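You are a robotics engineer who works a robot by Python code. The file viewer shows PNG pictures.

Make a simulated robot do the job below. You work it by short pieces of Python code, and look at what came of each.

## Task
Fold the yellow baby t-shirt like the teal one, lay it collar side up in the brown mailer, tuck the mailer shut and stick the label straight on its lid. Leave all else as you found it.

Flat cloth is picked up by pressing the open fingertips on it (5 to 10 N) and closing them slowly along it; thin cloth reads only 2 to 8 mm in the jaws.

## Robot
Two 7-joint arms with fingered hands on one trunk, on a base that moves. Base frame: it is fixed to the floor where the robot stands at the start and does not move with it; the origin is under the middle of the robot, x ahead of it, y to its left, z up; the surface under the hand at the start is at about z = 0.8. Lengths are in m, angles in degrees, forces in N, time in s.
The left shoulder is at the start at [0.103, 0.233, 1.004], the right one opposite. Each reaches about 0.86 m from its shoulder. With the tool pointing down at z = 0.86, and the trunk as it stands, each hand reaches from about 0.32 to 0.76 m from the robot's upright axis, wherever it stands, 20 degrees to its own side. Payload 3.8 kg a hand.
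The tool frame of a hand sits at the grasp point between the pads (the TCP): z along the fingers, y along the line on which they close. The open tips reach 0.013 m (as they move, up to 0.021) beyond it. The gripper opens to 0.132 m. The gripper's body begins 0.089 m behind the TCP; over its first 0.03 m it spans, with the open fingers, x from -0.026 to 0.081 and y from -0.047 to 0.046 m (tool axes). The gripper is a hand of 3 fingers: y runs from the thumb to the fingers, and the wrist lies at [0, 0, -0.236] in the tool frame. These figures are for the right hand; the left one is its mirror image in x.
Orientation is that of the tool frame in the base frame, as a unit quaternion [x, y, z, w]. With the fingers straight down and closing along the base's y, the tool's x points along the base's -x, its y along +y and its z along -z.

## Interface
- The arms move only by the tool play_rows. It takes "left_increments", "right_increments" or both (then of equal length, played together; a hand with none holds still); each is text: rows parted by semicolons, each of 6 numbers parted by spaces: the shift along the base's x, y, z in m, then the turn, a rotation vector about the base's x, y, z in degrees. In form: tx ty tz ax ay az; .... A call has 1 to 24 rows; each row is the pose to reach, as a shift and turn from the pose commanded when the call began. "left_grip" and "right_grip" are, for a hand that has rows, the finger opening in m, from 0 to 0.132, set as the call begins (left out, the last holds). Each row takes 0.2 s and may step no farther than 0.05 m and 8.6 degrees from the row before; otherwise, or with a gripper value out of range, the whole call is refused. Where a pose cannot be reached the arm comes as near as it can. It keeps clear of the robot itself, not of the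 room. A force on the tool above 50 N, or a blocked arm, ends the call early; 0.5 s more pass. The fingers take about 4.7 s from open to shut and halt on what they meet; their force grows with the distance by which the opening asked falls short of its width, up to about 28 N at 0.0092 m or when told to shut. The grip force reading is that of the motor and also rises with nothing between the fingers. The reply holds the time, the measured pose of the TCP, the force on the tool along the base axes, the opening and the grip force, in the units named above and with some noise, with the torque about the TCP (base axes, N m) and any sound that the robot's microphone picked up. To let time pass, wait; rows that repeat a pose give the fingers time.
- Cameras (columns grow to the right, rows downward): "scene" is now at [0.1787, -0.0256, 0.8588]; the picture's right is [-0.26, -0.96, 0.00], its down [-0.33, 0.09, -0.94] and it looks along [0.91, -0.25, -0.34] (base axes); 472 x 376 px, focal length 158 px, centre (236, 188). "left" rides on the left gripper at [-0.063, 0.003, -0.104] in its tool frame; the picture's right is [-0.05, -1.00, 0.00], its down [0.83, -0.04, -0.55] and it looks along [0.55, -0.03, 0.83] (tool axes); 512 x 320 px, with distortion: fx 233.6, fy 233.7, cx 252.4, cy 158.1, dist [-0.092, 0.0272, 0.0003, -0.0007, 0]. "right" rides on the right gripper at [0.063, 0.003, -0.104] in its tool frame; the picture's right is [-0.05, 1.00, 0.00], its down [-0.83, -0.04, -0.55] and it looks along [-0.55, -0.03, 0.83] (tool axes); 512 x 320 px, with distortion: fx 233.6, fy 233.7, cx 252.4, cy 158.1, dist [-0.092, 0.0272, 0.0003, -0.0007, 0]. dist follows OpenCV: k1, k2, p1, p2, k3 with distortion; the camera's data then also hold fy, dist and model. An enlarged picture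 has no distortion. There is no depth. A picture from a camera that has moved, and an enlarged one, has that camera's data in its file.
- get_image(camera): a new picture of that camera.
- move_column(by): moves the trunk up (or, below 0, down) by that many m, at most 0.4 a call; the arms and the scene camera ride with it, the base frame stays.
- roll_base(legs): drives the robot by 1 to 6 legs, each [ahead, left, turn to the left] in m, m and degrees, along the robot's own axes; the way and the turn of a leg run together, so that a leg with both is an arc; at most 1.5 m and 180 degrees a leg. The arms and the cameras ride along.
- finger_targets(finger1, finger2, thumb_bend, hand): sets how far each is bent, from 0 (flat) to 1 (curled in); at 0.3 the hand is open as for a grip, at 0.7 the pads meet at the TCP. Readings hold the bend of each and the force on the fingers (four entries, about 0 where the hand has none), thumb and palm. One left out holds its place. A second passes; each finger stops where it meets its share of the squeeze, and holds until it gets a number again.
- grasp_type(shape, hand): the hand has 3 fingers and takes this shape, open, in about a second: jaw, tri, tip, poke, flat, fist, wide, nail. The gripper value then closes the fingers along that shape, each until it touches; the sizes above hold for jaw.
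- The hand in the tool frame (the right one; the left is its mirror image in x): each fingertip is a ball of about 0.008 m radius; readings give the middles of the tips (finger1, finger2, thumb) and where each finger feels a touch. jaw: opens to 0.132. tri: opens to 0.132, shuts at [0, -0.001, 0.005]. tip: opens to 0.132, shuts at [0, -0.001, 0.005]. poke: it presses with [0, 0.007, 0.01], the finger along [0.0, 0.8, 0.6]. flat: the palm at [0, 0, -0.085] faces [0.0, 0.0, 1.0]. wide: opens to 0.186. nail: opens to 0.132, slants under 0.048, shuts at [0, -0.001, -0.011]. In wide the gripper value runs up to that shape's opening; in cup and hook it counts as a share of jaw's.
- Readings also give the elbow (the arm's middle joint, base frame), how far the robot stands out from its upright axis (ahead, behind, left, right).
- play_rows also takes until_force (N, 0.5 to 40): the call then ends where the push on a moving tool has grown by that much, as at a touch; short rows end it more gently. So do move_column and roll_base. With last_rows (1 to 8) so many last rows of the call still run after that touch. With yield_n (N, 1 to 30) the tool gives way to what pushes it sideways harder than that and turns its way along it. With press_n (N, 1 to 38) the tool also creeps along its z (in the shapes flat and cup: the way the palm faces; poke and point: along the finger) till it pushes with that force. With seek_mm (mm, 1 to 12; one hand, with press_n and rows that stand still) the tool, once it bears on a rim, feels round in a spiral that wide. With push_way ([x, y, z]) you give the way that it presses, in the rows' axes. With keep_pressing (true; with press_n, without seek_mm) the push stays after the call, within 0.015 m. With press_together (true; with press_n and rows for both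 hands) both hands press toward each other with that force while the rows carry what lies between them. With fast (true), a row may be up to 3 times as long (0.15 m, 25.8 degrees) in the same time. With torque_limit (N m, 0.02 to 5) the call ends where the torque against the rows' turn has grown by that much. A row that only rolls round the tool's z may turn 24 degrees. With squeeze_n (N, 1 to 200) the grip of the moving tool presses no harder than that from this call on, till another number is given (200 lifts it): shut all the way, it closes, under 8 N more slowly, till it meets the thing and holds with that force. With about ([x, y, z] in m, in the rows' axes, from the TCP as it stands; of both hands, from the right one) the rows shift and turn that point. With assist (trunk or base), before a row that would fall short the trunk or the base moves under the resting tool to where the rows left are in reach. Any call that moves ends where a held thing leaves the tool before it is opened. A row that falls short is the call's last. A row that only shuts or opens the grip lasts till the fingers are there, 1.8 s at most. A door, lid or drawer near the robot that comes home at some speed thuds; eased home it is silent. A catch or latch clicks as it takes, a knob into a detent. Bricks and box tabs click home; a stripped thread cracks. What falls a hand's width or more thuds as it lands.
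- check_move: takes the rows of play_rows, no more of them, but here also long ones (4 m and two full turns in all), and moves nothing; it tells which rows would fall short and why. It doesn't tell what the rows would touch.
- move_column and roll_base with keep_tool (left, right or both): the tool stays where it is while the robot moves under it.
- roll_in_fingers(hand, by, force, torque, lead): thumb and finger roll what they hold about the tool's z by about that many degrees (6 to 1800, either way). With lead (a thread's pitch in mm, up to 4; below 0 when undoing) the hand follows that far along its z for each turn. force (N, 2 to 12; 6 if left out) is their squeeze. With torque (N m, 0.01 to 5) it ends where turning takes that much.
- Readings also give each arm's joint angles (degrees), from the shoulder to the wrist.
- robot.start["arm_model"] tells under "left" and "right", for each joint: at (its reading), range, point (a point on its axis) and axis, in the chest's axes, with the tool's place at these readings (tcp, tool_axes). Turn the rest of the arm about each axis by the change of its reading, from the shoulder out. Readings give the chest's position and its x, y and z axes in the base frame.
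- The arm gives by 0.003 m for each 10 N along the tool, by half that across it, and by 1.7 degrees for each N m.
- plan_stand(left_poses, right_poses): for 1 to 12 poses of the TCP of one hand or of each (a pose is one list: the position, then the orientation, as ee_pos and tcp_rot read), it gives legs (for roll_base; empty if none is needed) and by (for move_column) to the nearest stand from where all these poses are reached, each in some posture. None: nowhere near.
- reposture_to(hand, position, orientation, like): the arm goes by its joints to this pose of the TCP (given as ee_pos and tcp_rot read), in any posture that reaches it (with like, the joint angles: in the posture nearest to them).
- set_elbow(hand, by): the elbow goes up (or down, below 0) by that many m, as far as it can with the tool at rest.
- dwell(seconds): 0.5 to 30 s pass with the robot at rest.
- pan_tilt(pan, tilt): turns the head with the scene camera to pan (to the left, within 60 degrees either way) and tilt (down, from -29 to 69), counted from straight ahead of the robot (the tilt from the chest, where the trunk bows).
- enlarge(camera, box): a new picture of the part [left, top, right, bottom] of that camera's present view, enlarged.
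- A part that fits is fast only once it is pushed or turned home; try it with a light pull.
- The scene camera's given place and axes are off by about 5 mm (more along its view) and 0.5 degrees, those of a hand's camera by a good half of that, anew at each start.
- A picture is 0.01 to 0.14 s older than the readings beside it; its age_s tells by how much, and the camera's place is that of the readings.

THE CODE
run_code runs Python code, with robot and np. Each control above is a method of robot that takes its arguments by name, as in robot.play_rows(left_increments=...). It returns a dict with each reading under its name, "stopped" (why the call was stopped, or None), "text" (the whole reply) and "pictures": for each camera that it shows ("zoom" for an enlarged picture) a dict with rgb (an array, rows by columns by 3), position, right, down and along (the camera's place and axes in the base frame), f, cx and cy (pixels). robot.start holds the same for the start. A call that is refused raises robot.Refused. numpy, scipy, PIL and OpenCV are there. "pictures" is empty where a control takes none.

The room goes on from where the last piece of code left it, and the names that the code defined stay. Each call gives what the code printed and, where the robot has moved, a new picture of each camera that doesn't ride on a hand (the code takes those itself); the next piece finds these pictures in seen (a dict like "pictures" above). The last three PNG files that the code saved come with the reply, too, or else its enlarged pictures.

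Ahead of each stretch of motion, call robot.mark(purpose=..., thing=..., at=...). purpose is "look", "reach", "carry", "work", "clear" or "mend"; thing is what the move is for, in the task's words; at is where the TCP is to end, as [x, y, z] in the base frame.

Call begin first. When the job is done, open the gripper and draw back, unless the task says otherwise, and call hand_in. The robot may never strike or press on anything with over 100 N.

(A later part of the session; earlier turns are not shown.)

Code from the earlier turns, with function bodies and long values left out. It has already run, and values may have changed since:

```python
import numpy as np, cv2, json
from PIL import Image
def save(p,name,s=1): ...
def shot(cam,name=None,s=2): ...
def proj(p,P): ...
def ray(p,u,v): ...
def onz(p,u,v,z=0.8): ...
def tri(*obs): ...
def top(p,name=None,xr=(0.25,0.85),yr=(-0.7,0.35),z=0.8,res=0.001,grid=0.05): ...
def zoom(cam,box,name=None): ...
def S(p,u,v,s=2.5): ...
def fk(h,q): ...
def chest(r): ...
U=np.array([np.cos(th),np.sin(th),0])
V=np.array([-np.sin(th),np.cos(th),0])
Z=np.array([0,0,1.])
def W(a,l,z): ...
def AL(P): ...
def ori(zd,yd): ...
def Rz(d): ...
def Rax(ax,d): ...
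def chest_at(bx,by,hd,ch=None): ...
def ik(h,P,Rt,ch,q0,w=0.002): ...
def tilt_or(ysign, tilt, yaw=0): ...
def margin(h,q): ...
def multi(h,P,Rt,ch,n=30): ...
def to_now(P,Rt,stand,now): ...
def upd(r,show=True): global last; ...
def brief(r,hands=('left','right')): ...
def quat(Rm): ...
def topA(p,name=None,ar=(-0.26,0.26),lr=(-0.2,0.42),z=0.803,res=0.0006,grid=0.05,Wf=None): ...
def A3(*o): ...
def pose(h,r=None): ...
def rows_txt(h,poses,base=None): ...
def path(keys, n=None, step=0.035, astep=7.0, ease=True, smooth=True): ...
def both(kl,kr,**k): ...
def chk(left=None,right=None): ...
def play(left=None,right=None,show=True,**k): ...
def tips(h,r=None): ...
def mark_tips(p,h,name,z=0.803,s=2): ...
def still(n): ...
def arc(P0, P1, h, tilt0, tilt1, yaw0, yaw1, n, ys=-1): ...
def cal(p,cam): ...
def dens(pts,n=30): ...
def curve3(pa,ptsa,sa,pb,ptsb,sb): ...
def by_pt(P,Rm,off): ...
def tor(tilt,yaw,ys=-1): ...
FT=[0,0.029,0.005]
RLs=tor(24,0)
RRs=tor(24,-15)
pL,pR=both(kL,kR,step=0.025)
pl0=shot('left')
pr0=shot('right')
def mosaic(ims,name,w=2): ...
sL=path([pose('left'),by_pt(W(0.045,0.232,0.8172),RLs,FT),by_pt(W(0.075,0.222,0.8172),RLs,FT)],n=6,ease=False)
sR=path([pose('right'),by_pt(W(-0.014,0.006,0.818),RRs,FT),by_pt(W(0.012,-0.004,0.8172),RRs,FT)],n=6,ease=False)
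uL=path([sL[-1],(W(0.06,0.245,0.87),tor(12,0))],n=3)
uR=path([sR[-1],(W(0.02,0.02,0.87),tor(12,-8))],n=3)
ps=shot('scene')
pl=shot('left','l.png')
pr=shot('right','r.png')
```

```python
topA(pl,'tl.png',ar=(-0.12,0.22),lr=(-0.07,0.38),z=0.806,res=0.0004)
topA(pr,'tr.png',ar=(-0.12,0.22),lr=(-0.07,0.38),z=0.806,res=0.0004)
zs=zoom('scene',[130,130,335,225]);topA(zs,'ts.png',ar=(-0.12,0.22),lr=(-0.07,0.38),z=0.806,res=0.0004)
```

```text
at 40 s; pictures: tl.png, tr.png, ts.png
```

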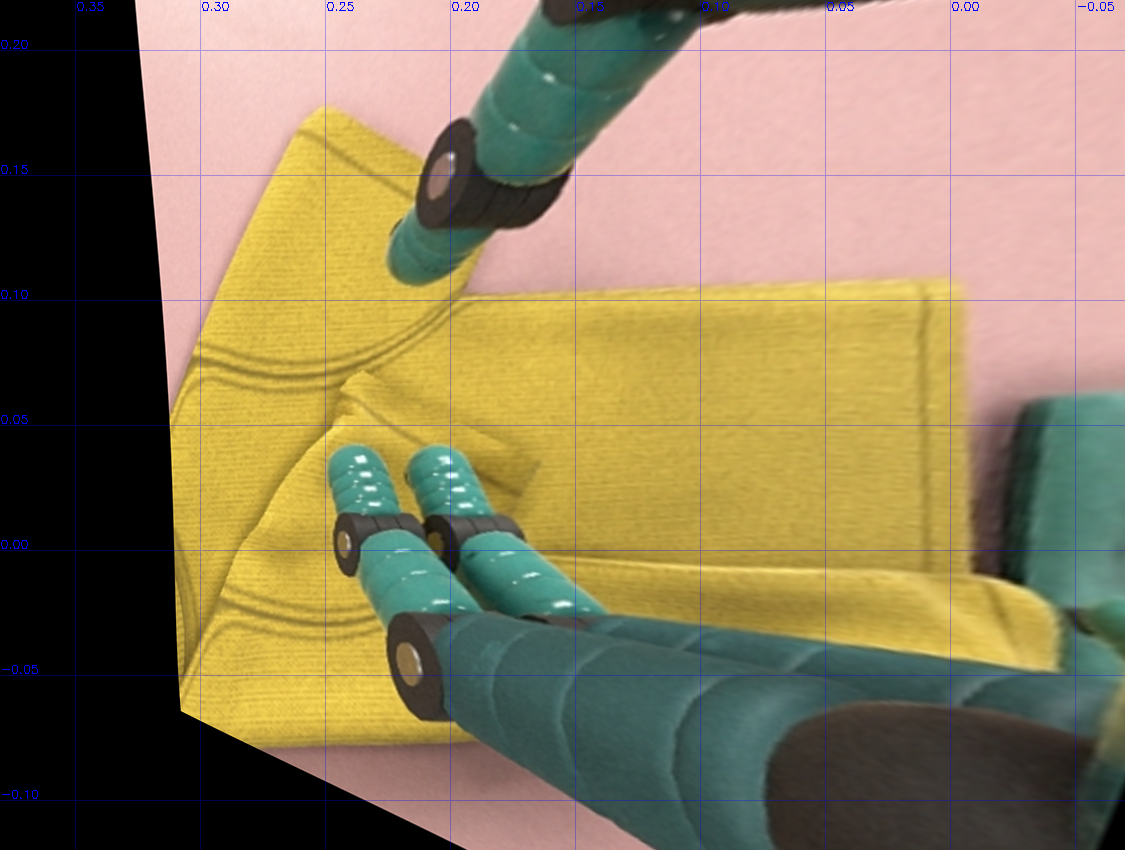

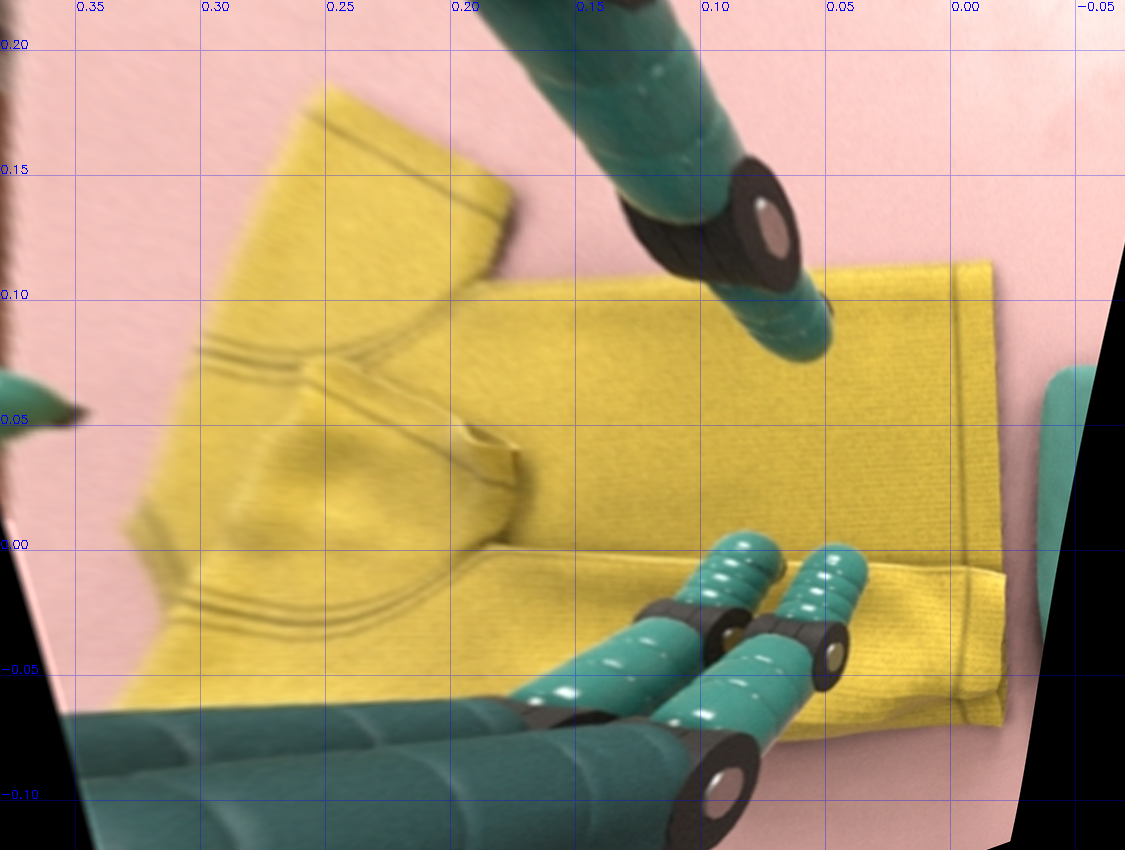

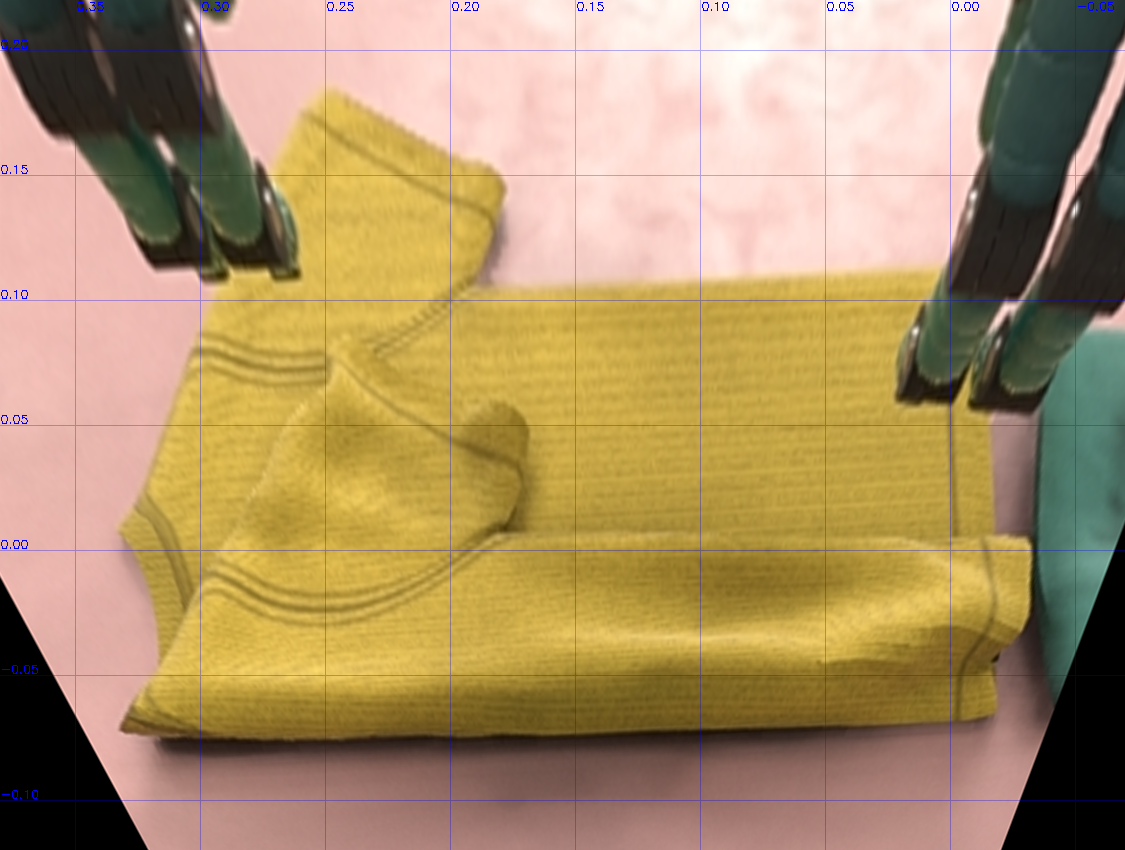

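```python
RL0=tor(-3.0,2);RR0=tor(-3.0,0)
gL=(W(0.0075,0.277,0.8185),RL0);gR=(W(0.0105,0.055,0.8175),RR0)
pL,pR=both([pose('left'),(W(0.014,0.275,0.85),RL0),gL],[pose('right'),(W(0.0105,0.052,0.85),RR0),gR],step=0.014)
print(len(pL));t=chk(pL,pR)
robot.mark(purpose="mend",thing="yellow t-shirt, roll the near fold out to the teal one's width",at=gL[0].tolist())
play(pL,pR,left_grip=0.079,right_grip=0.079)
upd(robot.play_rows(left_increments=still(2),right_increments=still(2),press_n=3))
print([AL(t) for t in tips('left')],[AL(t) for t in tips('right')])
ps=shot('scene');pl=shot('left','l.png');pr=shot('right','r.png')
```

```text
8
every row is in reach
left fingertips at the last pose, as now bent (base frame): [[0.559, 0.139, 0.814], [0.556, 0.115, 0.814], [0.615, 0.121, 0.812]]
right fingertips at the last pose, as now bent (base frame): [[0.529, -0.105, 0.814], [0.532, -0.081, 0.814], [0.587, -0.101, 0.812]]
t 41.9 stopped: None | base [0.1126, 0.0389, -7.7] chest [0.0974, 0.0406, 1.1806]
  left [0.5851, 0.1239, 0.8178] AL [0.0072 0.2764 0.8178] F [0.8, 0.9, 0.7] w 0.0786 gf 0.0 ff [0.0, 0.0, 0.0, 0.0, 0.1, 0.0] q [82, 48, -86, 92, -93, 72, 63]
  right [0.5586, -0.0964, 0.818] AL [0.0108 0.0546 0.818 ] F [-0.8, 3.2, -1.3] w 0.0774 gf 0.1 ff [0.1, 0.0, 0.0, 0.0, 0.0, 0.0] q [81, 36, -81, 86, 83, -78, -113]
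  > left joints allow a turn about the tool's z of: [230.0, -110.0]
  > right joints allow a turn about the tool's z of: [290.0, -50.0]
t 42.6 stopped: None | base [0.1126, 0.0389, -7.7] chest [0.0972, 0.0405, 1.1806]
  left [0.5852, 0.1238, 0.8167] AL [0.0073 0.2763 0.8167] F [0.8, 1.1, 1.1] w 0.0786 gf 0.0 ff [0.0, 0.0, 0.1, 0.1, 0.0, 0.0] q [82, 48, -87, 92, -93, 72, 63]
  right [0.5587, -0.0967, 0.8145] AL [0.0109 0.0543 0.8145] F [-1.1, 3.0, 1.3] w 0.0774 gf 0.1 ff [0.0, 0.0, 0.0, 0.0, 0.1, 0.1] q [80, 36, -81, 86, 83, -78, -114]
  > left joints allow a turn about the tool's z of: [230.0, -110.0]
  > right joints allow a turn about the tool's z of: [290.0, -50.0]
[array([-0.0416,  0.2864,  0.8128]), array([-0.0398,  0.2633,  0.8151]), array([0.0547, 0.2779, 0.8097])] [array([-0.0368,  0.0429,  0.8115]), array([-0.0367,  0.0667,  0.812 ]), array([0.0587, 0.0543, 0.8082])]
at 43 s; pictures: scene, l.png, r.png
```

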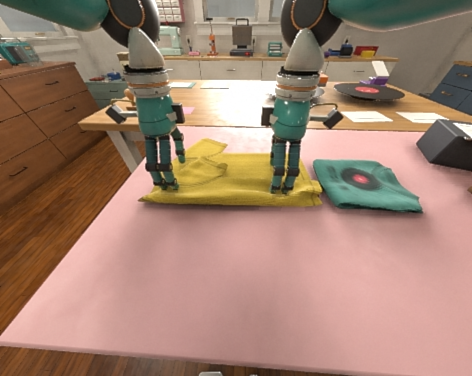

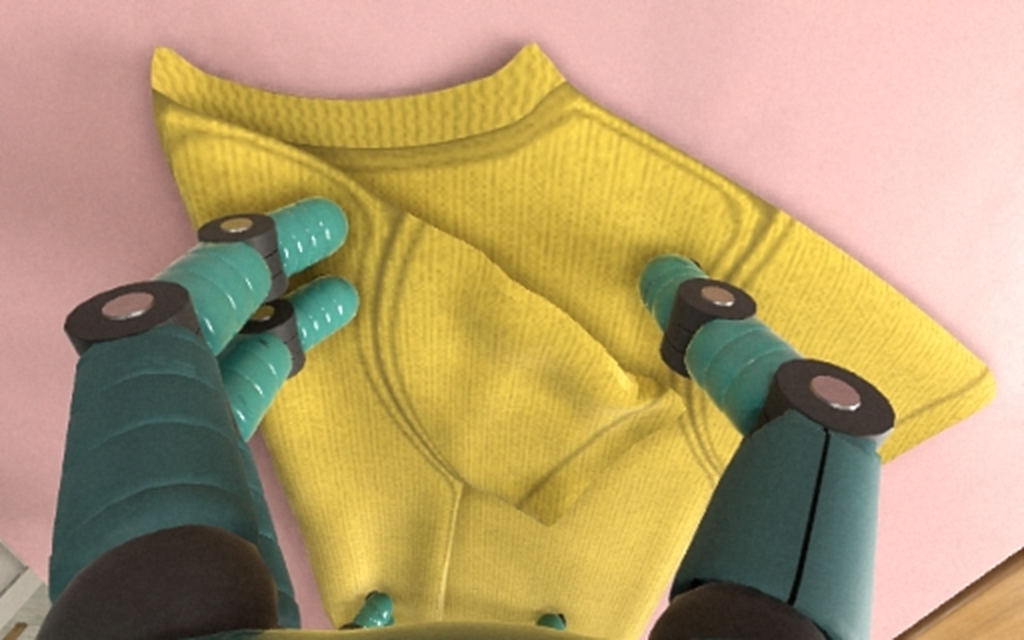

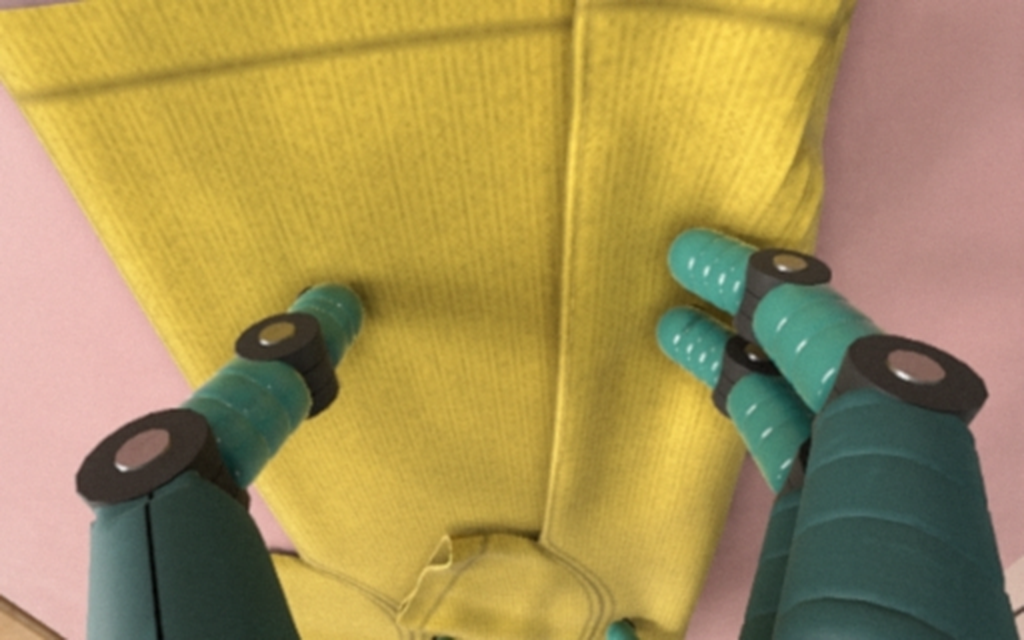

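```python
PL,RL_=pose('left');PR,RR_=pose('right')
pL=path([(PL,RL_),(PL-0.02*U+0.004*V,Rax(-V,0.5)@RL_)],n=7,ease=False);pR=path([(PR,RR_),(PR-0.02*U+0.004*V,Rax(-V,0.5)@RR_)],n=7,ease=False)
play(pL,pR,left_grip=0.119,right_grip=0.118,press_n=3)
print([AL(t) for t in tips('left')],[AL(t) for t in tips('right')])
pl=shot('left','l.png');pr=shot('right','r.png')
def stop(name='ts.png',z=0.806,box=[110,125,345,235],**k):
    zs=zoom('scene',box);topA(zs,name,**{**dict(ar=(-0.16,0.22),lr=(-0.07,0.38),z=z,res=0.0004),**k});return zs
zs=stop()
```

```text
t 44.6 stopped: None | base [0.1126, 0.0389, -7.7] chest [0.0968, 0.0405, 1.1807]
  left [0.5667, 0.1312, 0.8151] AL [-0.0121  0.2812  0.8151] F [1.7, 0.5, 4.3] w 0.1186 gf 0.1 ff [0.1, 0.0, 0.1, 0.0, 0.0, 0.0] q [81, 50, -87, 98, -95, 71, 67]
  right [0.5414, -0.0897, 0.8139] AL [-0.0072  0.0589  0.8139] F [1.1, 2.5, 6.6] w 0.1128 gf 2.9 ff [0.0, 0.0, 0.0, 0.1, 0.1, 0.0] q [80, 37, -81, 91, 80, -77, -109]
  > left joints allow a turn about the tool's z of: [240.0, -100.0]
  > right joints allow a turn about the tool's z of: [300.0, -60.0]
[array([-0.0797,  0.291 ,  0.8128]), array([-0.0792,  0.2673,  0.8119]), array([0.057 , 0.2835, 0.8084])] [array([-0.0691,  0.0466,  0.8079]), array([-0.0663,  0.0715,  0.8084]), array([0.0572, 0.0581, 0.8077])]
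at 45 s; pictures: scene, l.png, r.png, ts.png
```

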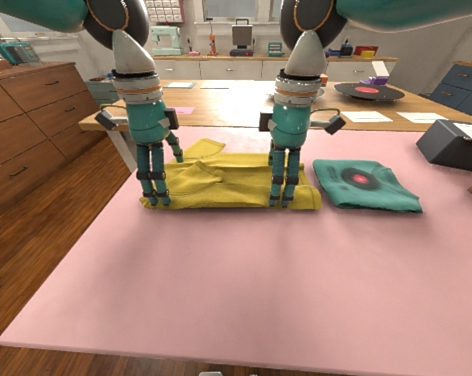

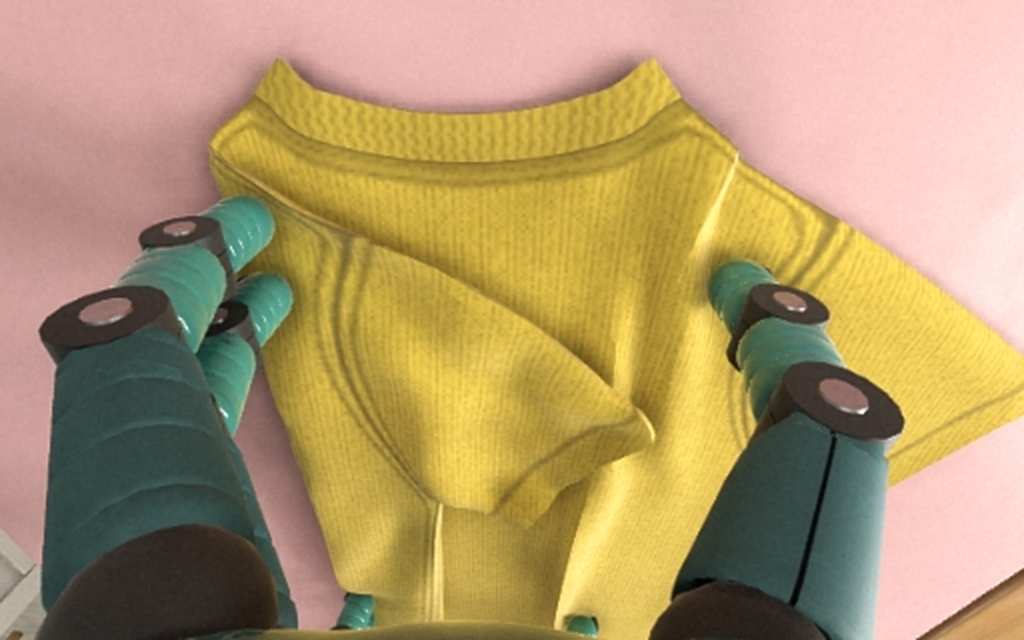

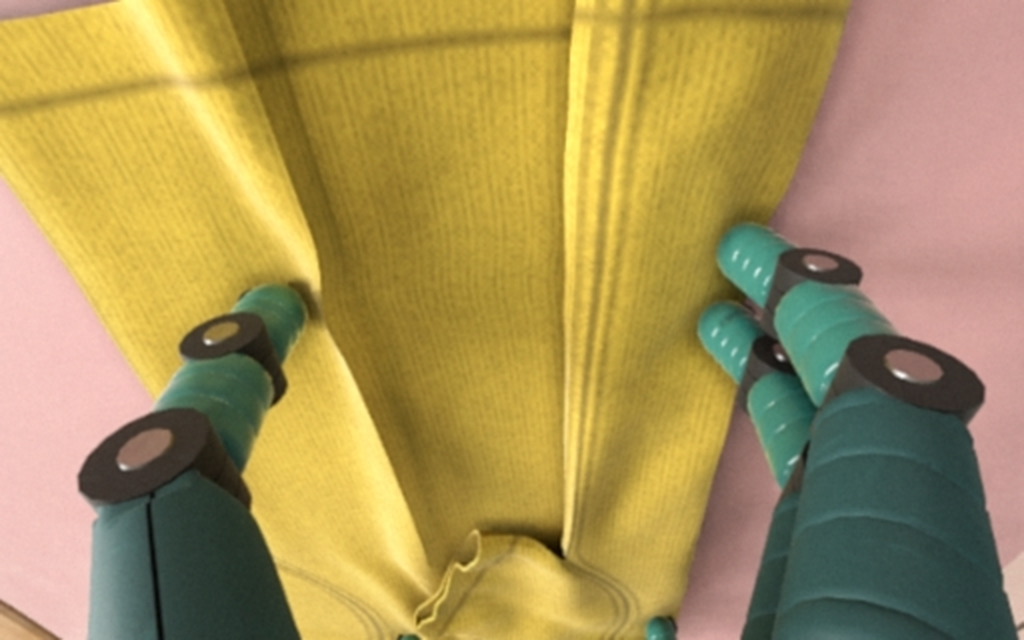

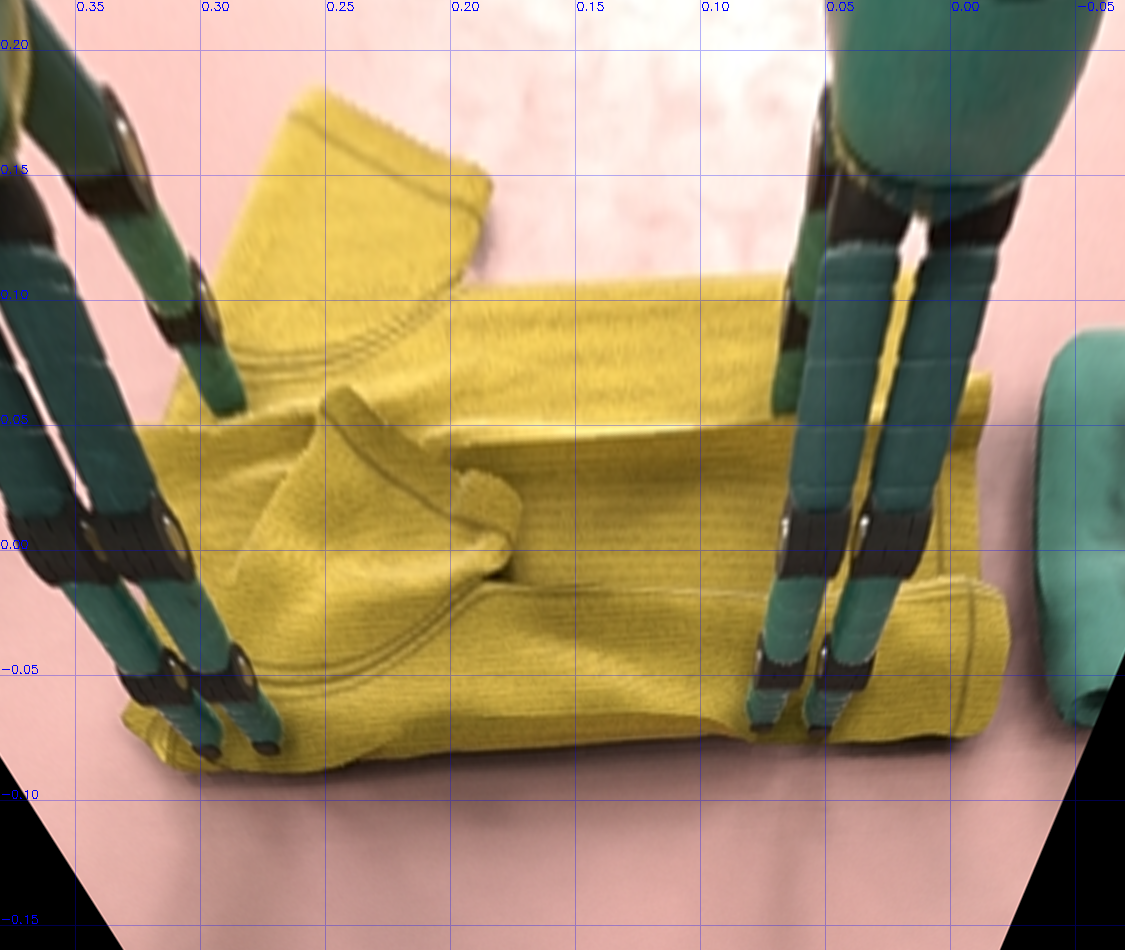

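```python
PL,RL_=pose('left');PR,RR_=pose('right')
pL=path([(PL,RL_),(PL+0.004*U,RL_)],n=3,ease=False);pR=path([(PR,RR_),(PR+0.002*U,RR_)],n=3,ease=False)
play(pL,pR,left_grip=0.132,right_grip=0.132,press_n=3)
print([AL(t) for t in tips('left')],[AL(t) for t in tips('right')])
pl=shot('left','l.png');pr=shot('right','r.png');zs=stop()
```

```text
t 45.5 stopped: None | base [0.1126, 0.0389, -7.7] chest [0.097, 0.0406, 1.1805]
  left [0.5695, 0.1307, 0.8159] AL [-0.0092  0.281   0.8159] F [0.2, 1.2, 2.4] w 0.1319 gf 0.0 ff [0.0, 0.0, 0.0, 0.1, 0.1, 0.0] q [81, 50, -87, 97, -95, 71, 66]
  right [0.5413, -0.0898, 0.8127] AL [-0.0072  0.0588  0.8127] F [-1.9, 3.4, 3.6] w 0.1314 gf 0.0 ff [0.1, 0.0, 0.0, 0.0, 0.0, 0.0] q [80, 37, -81, 91, 80, -77, -109]
  > left joints allow a turn about the tool's z of: [230.0, -100.0]
  > right joints allow a turn about the tool's z of: [300.0, -60.0]
[array([-0.0838,  0.2906,  0.8139]), array([-0.083 ,  0.2671,  0.8128]), array([0.0667, 0.2836, 0.8086])] [array([-0.0823,  0.0465,  0.8095]), array([-0.0818,  0.0712,  0.8097]), array([0.0705, 0.058 , 0.8069])]
at 46 s; pictures: scene, l.png, r.png, ts.png
```

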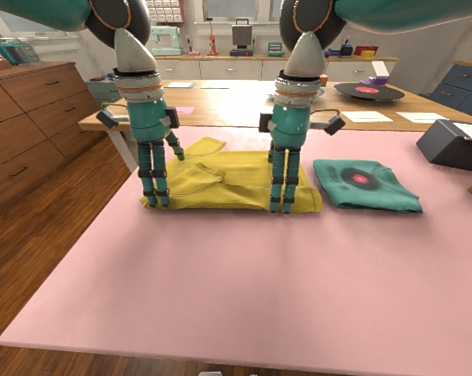

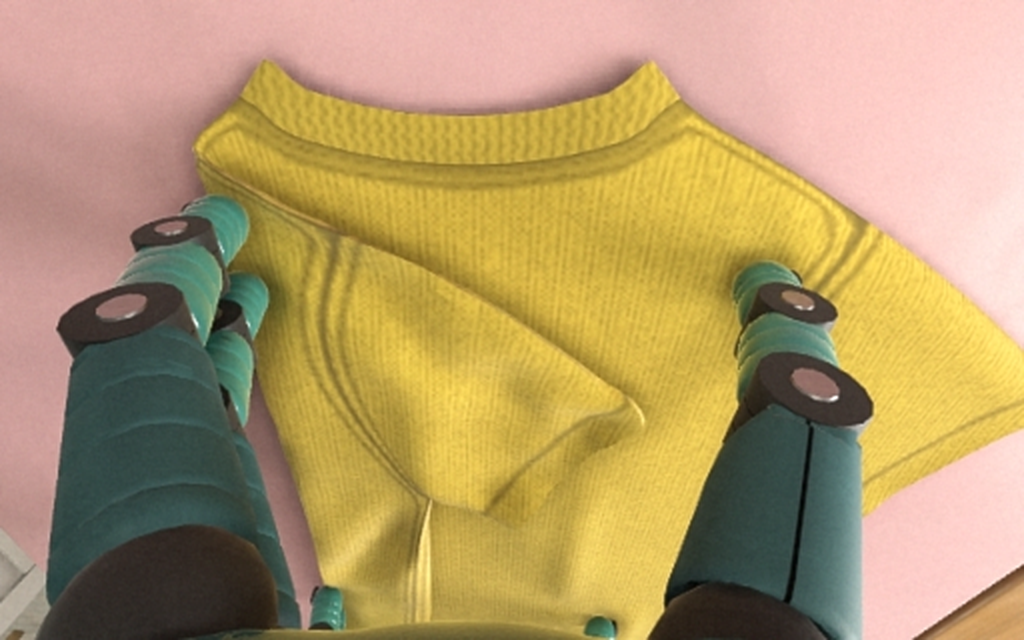

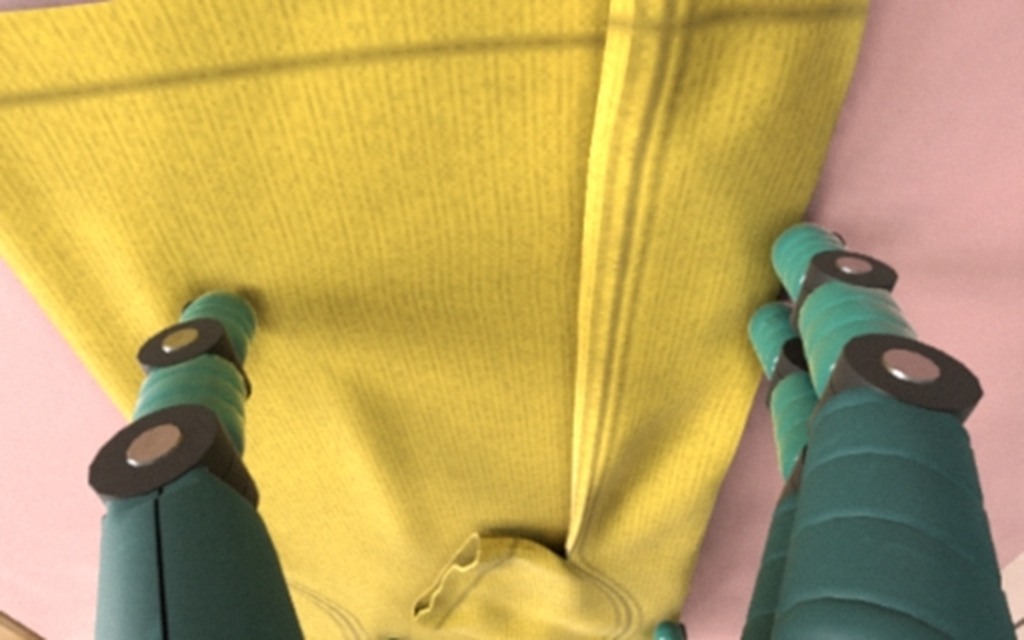

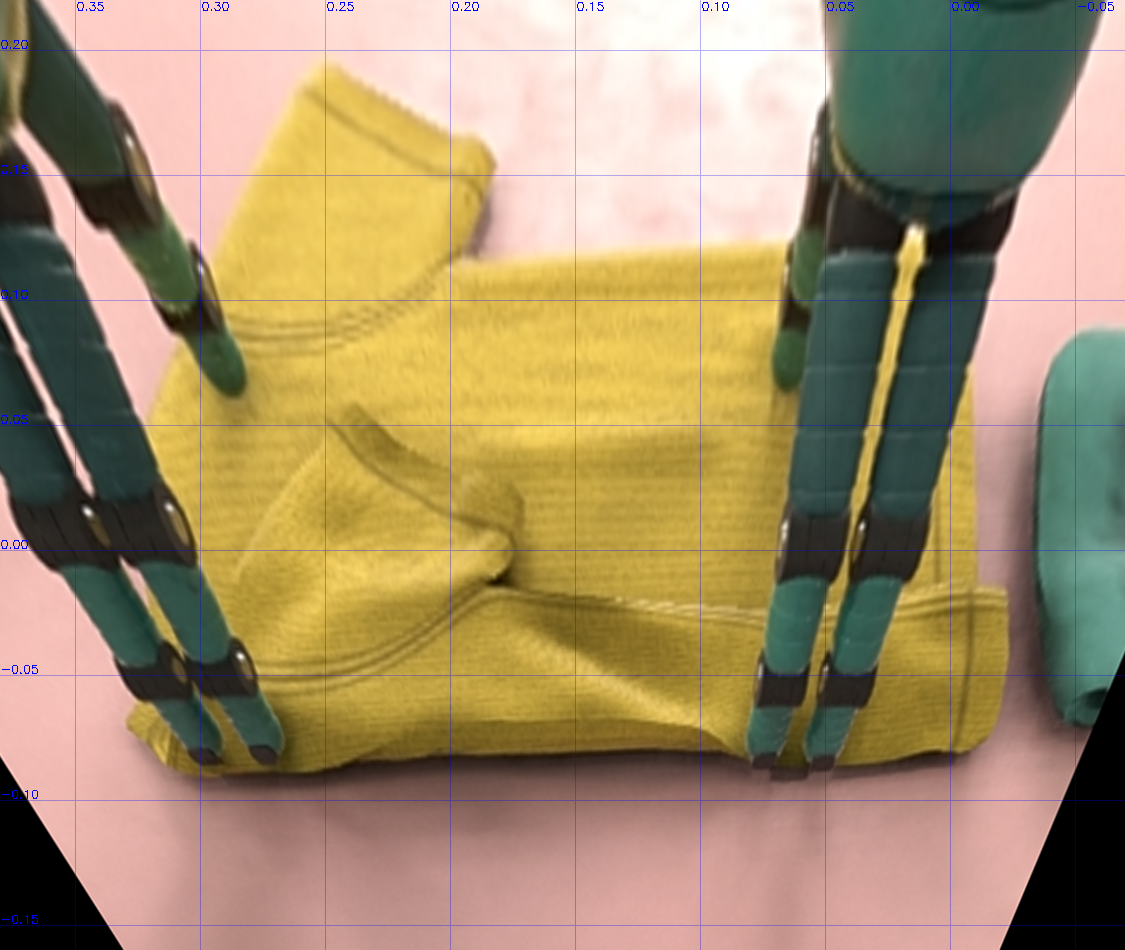

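```python
gL=(W(0.162,0.243,0.835),tor(0,-8));gR=(W(0.103,0.014,0.835),tor(0,-25))
PL,RL_=pose('left');PR,RR_=pose('right')
kL=[(PL,RL_),(PL+0.03*Z,RL_),(W(0.08,0.26,0.872),tor(0,-4)),(W(0.155,0.244,0.856),tor(0,-8)),gL]
kR=[(PR,RR_),(PR+0.03*Z,RR_),(W(0.05,0.04,0.872),tor(0,-12)),(W(0.098,0.016,0.858),tor(0,-25)),gR]
# the fingers start to narrow only once they are off the cloth
robot.mark(purpose="reach",thing="yellow t-shirt, far sleeve and hem corner",at=gL[0].tolist())
t=chk(path(kL,n=16),path(kR,n=16))
if 'every row is in reach' in t:
    play(path(kL[:2],n=1),path(kR[:2],n=1),show=False)
    play(path([pose('left')]+kL[2:],n=17),path([pose('right')]+kR[2:],n=17),left_grip=0.028,right_grip=0.028)
    pl=shot('left');pr=shot('right');mark_tips(cal(pl,'left'),'left','l.png');mark_tips(cal(pr,'right'),'right','r.png');zs=stop()
```

```text
every row is in reach
left fingertips at the last pose, as now bent (base frame): [[0.667, 0.101, 0.83], [0.66, 0.078, 0.829], [0.808, 0.049, 0.83]]
right fingertips at the last pose, as now bent (base frame): [[0.575, -0.12, 0.829], [0.588, -0.099, 0.829], [0.71, -0.192, 0.828]]
t 50.3 stopped: None | base [0.1126, 0.0389, -7.7] chest [0.0977, 0.0406, 1.1804]
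  left [0.734, 0.0698, 0.8341] AL [0.162  0.243  0.8341] F [0.8, 1.0, 0.6] w 0.0281 gf 0.0 ff [0.1, 0.1, 0.0, 0.0, 0.0, 0.0] q [88, 22, -82, 35, -87, 77, 23]
  right [0.6445, -0.1489, 0.8355] AL [0.103  0.0142 0.8355] F [-0.6, 2.4, -0.7] w 0.0273 gf 0.1 ff [0.1, 0.0, 0.1, 0.1, 0.1, 0.1] q [83, 34, -78, 66, 85, -78, -107]
  > left joints allow a turn about the tool's z of: [190.0, -150.0]
  > right joints allow a turn about the tool's z of: [280.0, -60.0]
at 50 s; pictures: scene, l.png, r.png, ts.png
```

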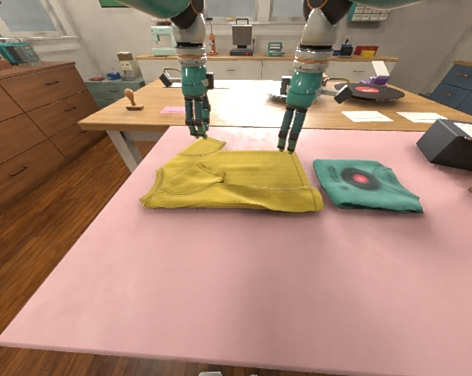

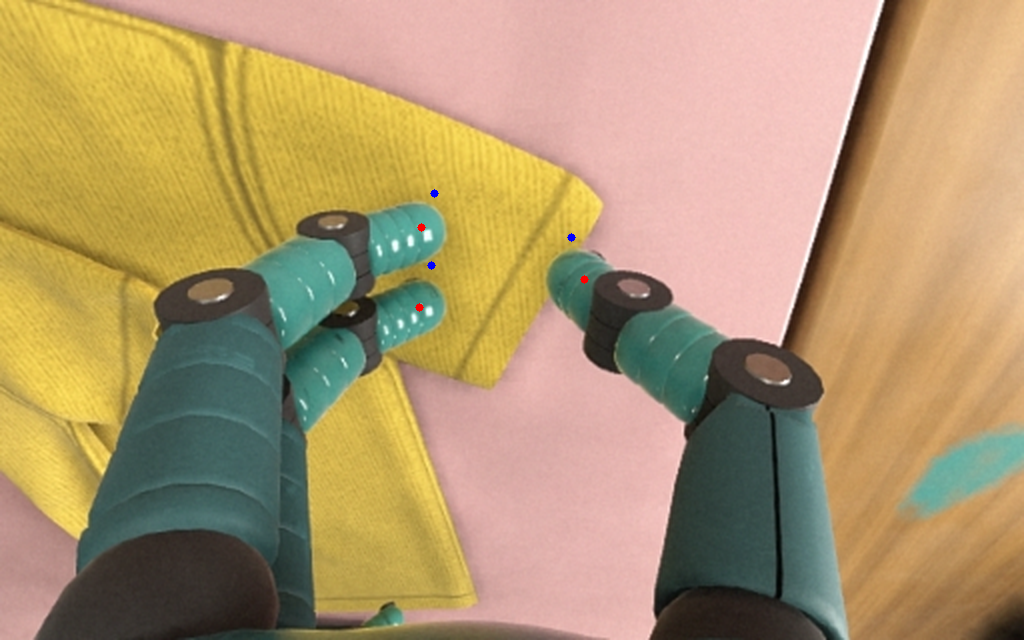

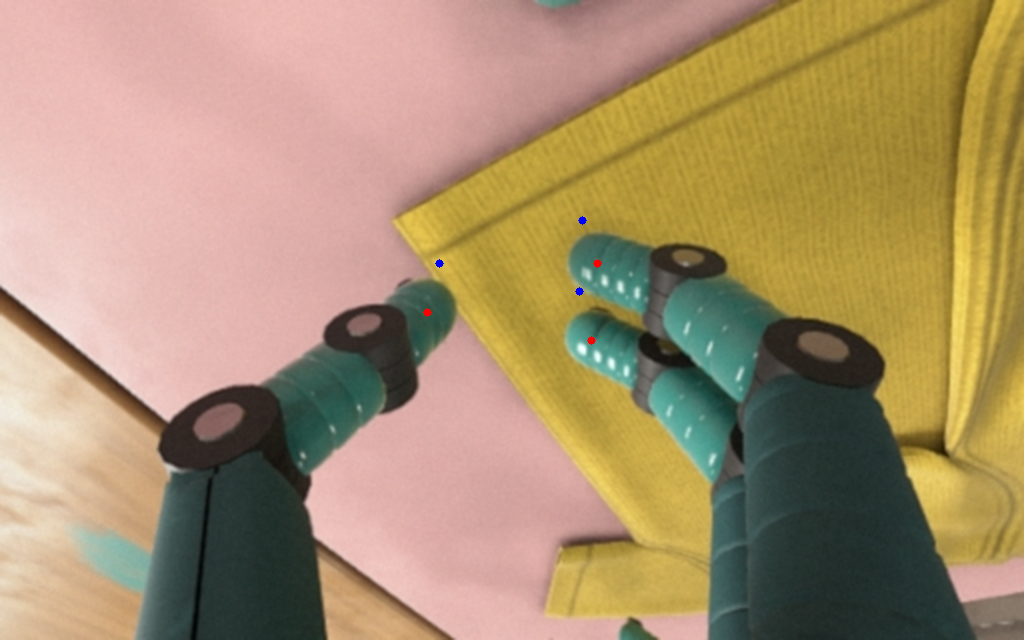

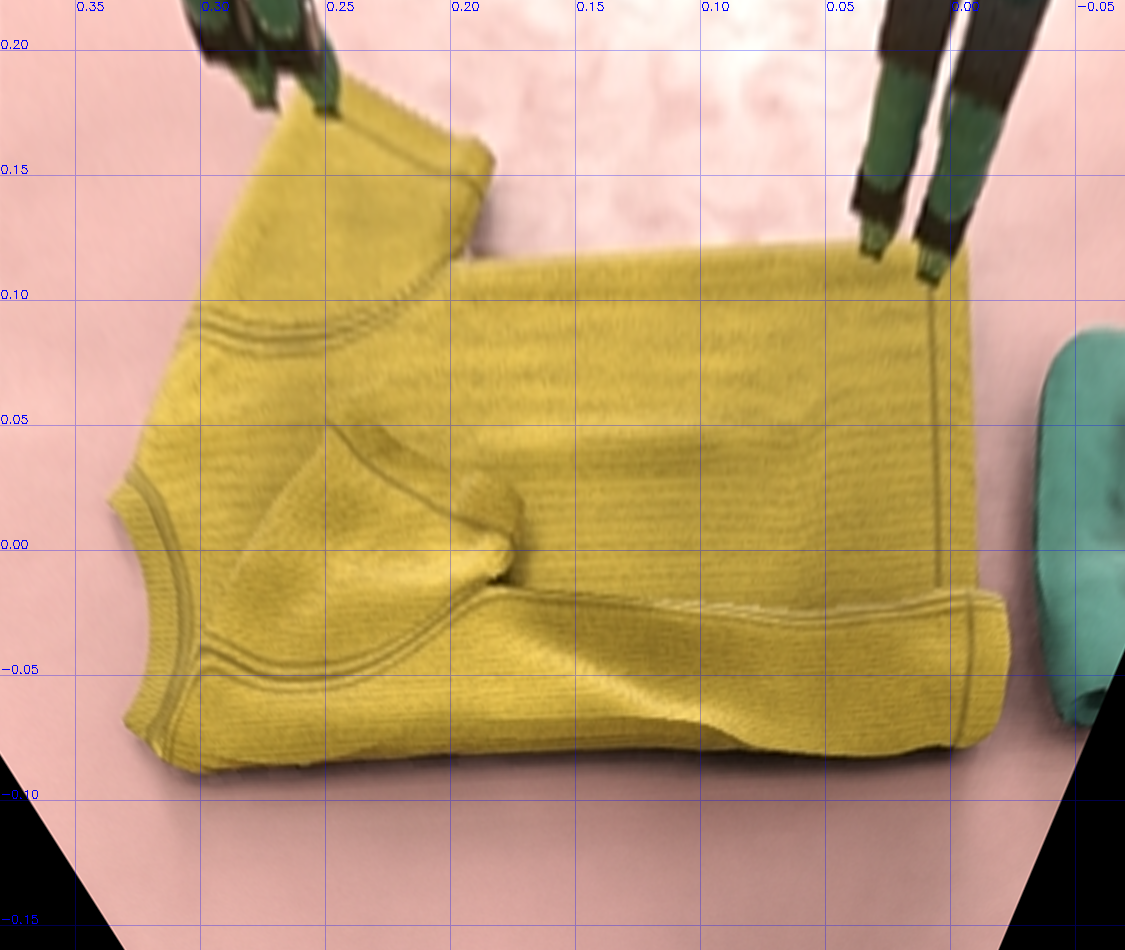

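```python
gL=(W(0.163,0.247,0.8185),tor(0,-8));gR=(W(0.103,0.012,0.8175),tor(0,-25))
robot.mark(purpose="reach",thing="yellow t-shirt, far sleeve and hem corner",at=W(0.163,0.247,0.815).tolist())
pL,pR=both([pose('left'),gL],[pose('right'),gR],step=0.012)
play(pL,pR,show=False)
upd(robot.play_rows(left_increments=still(3),right_increments=still(3),press_n=6))
upd(robot.play_rows(left_increments=still(2),right_increments=still(2),press_n=6,left_grip=0,right_grip=0))
pl=shot('left','l.png');pr=shot('right','r.png');zs=stop()
```

```text
t 52.4 stopped: None | base [0.1126, 0.0389, -7.7] chest [0.0965, 0.0405, 1.1805]
  left [0.7346, 0.0737, 0.8128] AL [0.1621 0.247  0.8128] F [1.0, 1.2, 4.1] w 0.0284 gf 0.1 ff [0.1, 0.1, 0.1, 0.0, 0.0, 0.1] q [86, 19, -82, 30, -87, 75, 19]
  right [0.6437, -0.1511, 0.8129] AL [0.1025 0.0119 0.8129] F [-1.7, 1.6, 8.6] w 0.0281 gf 0.1 ff [0.1, 0.1, 0.1, 0.0, 0.0, 0.1] q [81, 33, -78, 64, 84, -76, -108]
  > left joints allow a turn about the tool's z of: [190.0, -150.0]
  > right joints allow a turn about the tool's z of: [280.0, -60.0]
t 54.9 stopped: None | base [0.1126, 0.0389, -7.7] chest [0.0972, 0.0404, 1.1805]
  left [0.7355, 0.073, 0.8138] AL [0.1631 0.2464 0.8138] F [0.5, 0.8, 3.6] w 0.0 gf 28.0 ff [0.0, 0.0, 0.1, 0.1, 0.0, 0.0] q [86, 20, -82, 31, -87, 75, 20]
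  right [0.6443, -0.1511, 0.8129] AL [0.1031 0.012  0.8129] F [-0.9, 2.4, 2.3] w 0.0 gf 28.4 ff [0.0, 0.0, 0.1, 0.0, 0.0, 0.1] q [81, 33, -78, 64, 84, -76, -107]
  > left joints allow a turn about the tool's z of: [190.0, -150.0]
  > right joints allow a turn about the tool's z of: [280.0, -60.0]
at 55 s; pictures: scene, l.png, r.png, ts.png
```

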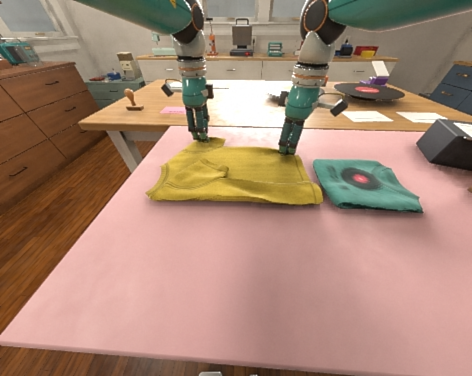

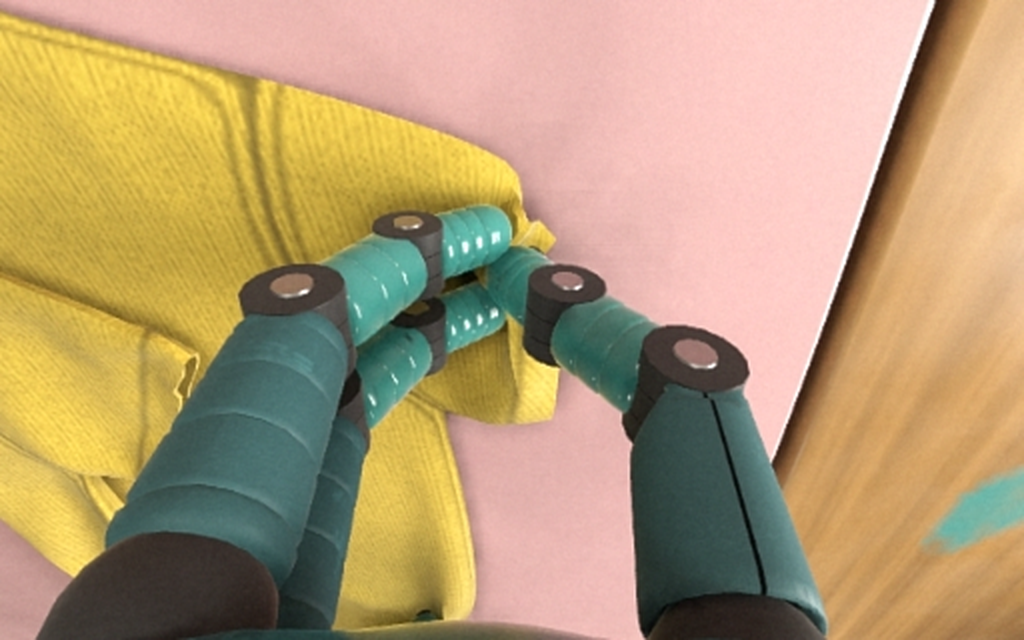

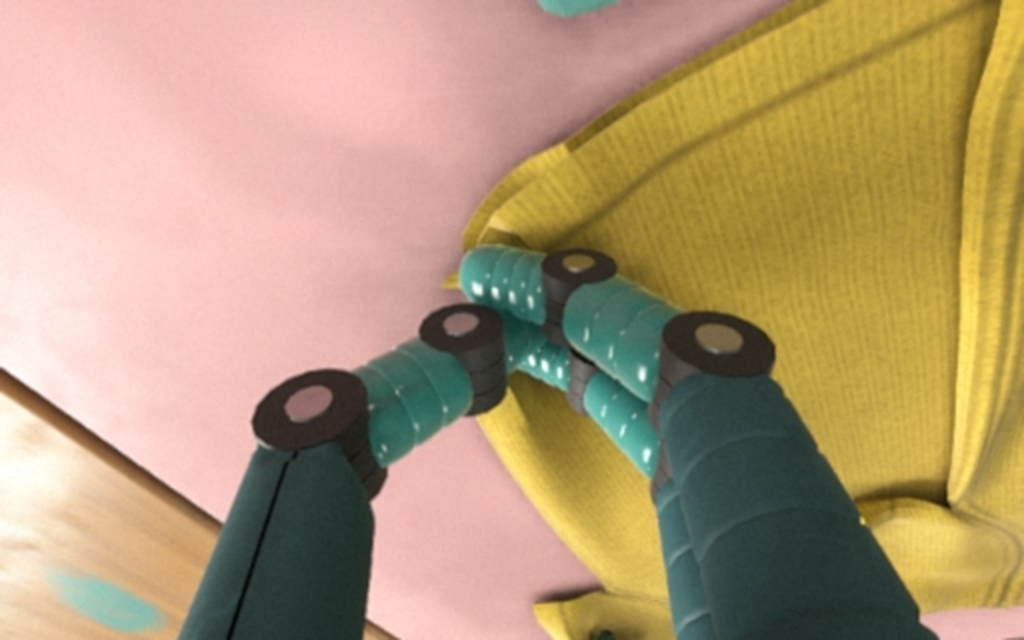

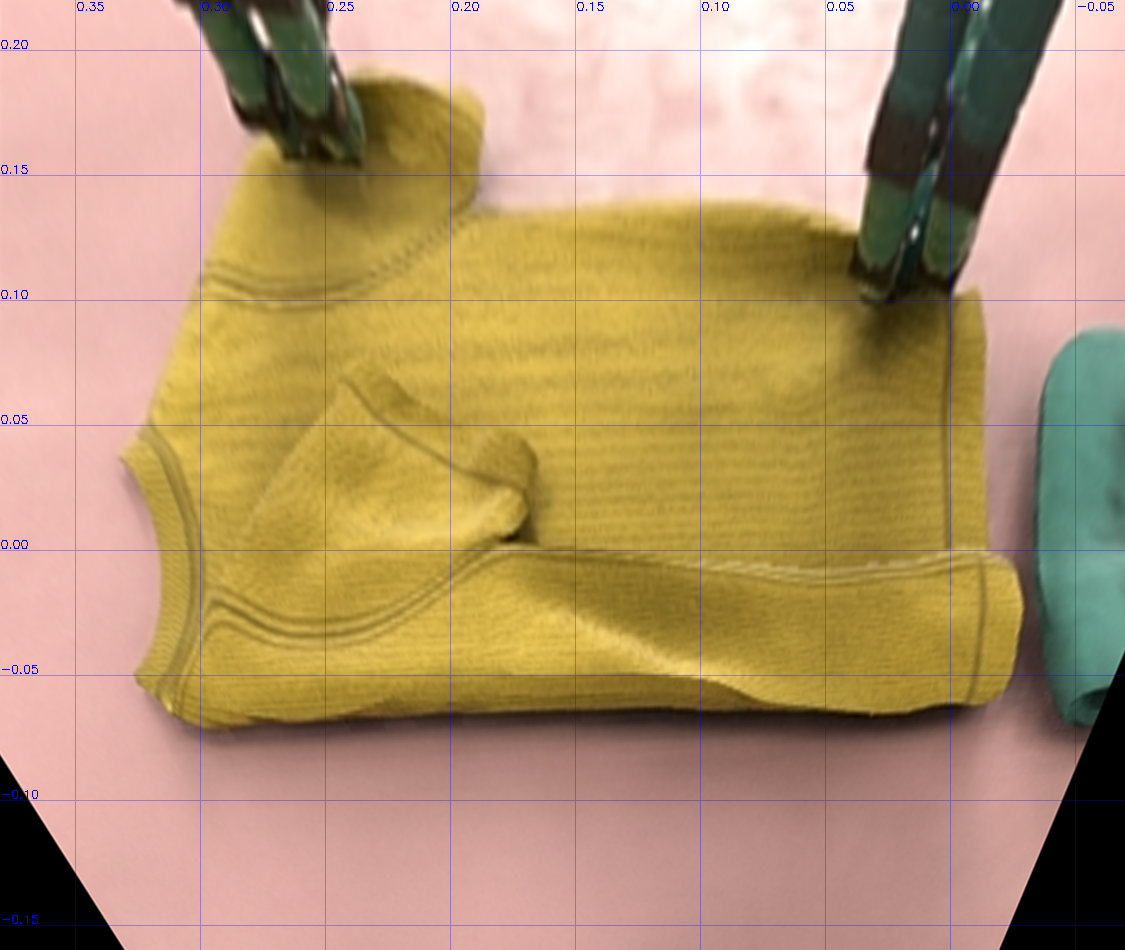

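```python
aL=arc(AL(pose('left')[0]),[0.006,0.243,0.834],0.058,0,-8,-8,4,14)
aR=arc(AL(pose('right')[0]),[0.070,0.014,0.830],0.020,0,-8,-25,10,14)
t=chk(aL,aR)
robot.mark(purpose="work",thing="yellow t-shirt, fold the far side in",at=aL[-1][0].tolist())
play(aL[:4],aR[:4])
pl=shot('left','l.png');pr=shot('right','r.png');zs=zoom('scene',[150,110,330,220]);save(zs,'s.png',2.5)
```

```text
every row is in reach
left fingertips at the last pose, as now bent (base frame): [[0.575, 0.104, 0.827], [0.573, 0.08, 0.826], [0.584, 0.091, 0.826]]
right fingertips at the last pose, as now bent (base frame): [[0.616, -0.157, 0.825], [0.606, -0.133, 0.823], [0.609, -0.145, 0.827]]
t 56.9 stopped: None | base [0.1126, 0.0389, -7.7] chest [0.0977, 0.0404, 1.1806]
  left [0.6997, 0.0774, 0.861] AL [0.127  0.2459 0.861 ] F [1.1, 1.0, 0.5] w 0.0 gf 27.9 ff [0.0, 0.0, 0.1, 0.1, 0.1, 0.0] q [88, 31, -82, 54, -86, 80, 35]
  right [0.6368, -0.1503, 0.8297] AL [0.0956 0.0118 0.8297] F [-0.6, 2.8, -1.4] w 0.0 gf 27.9 ff [0.0, 0.1, 0.0, 0.0, 0.1, 0.0] q [82, 34, -77, 65, 86, -80, -118]
  > left joints allow a turn about the tool's z of: [200.0, -130.0]
  > right joints allow a turn about the tool's z of: [290.0, -50.0]
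at 57 s; pictures: scene, l.png, r.png, s.png
```

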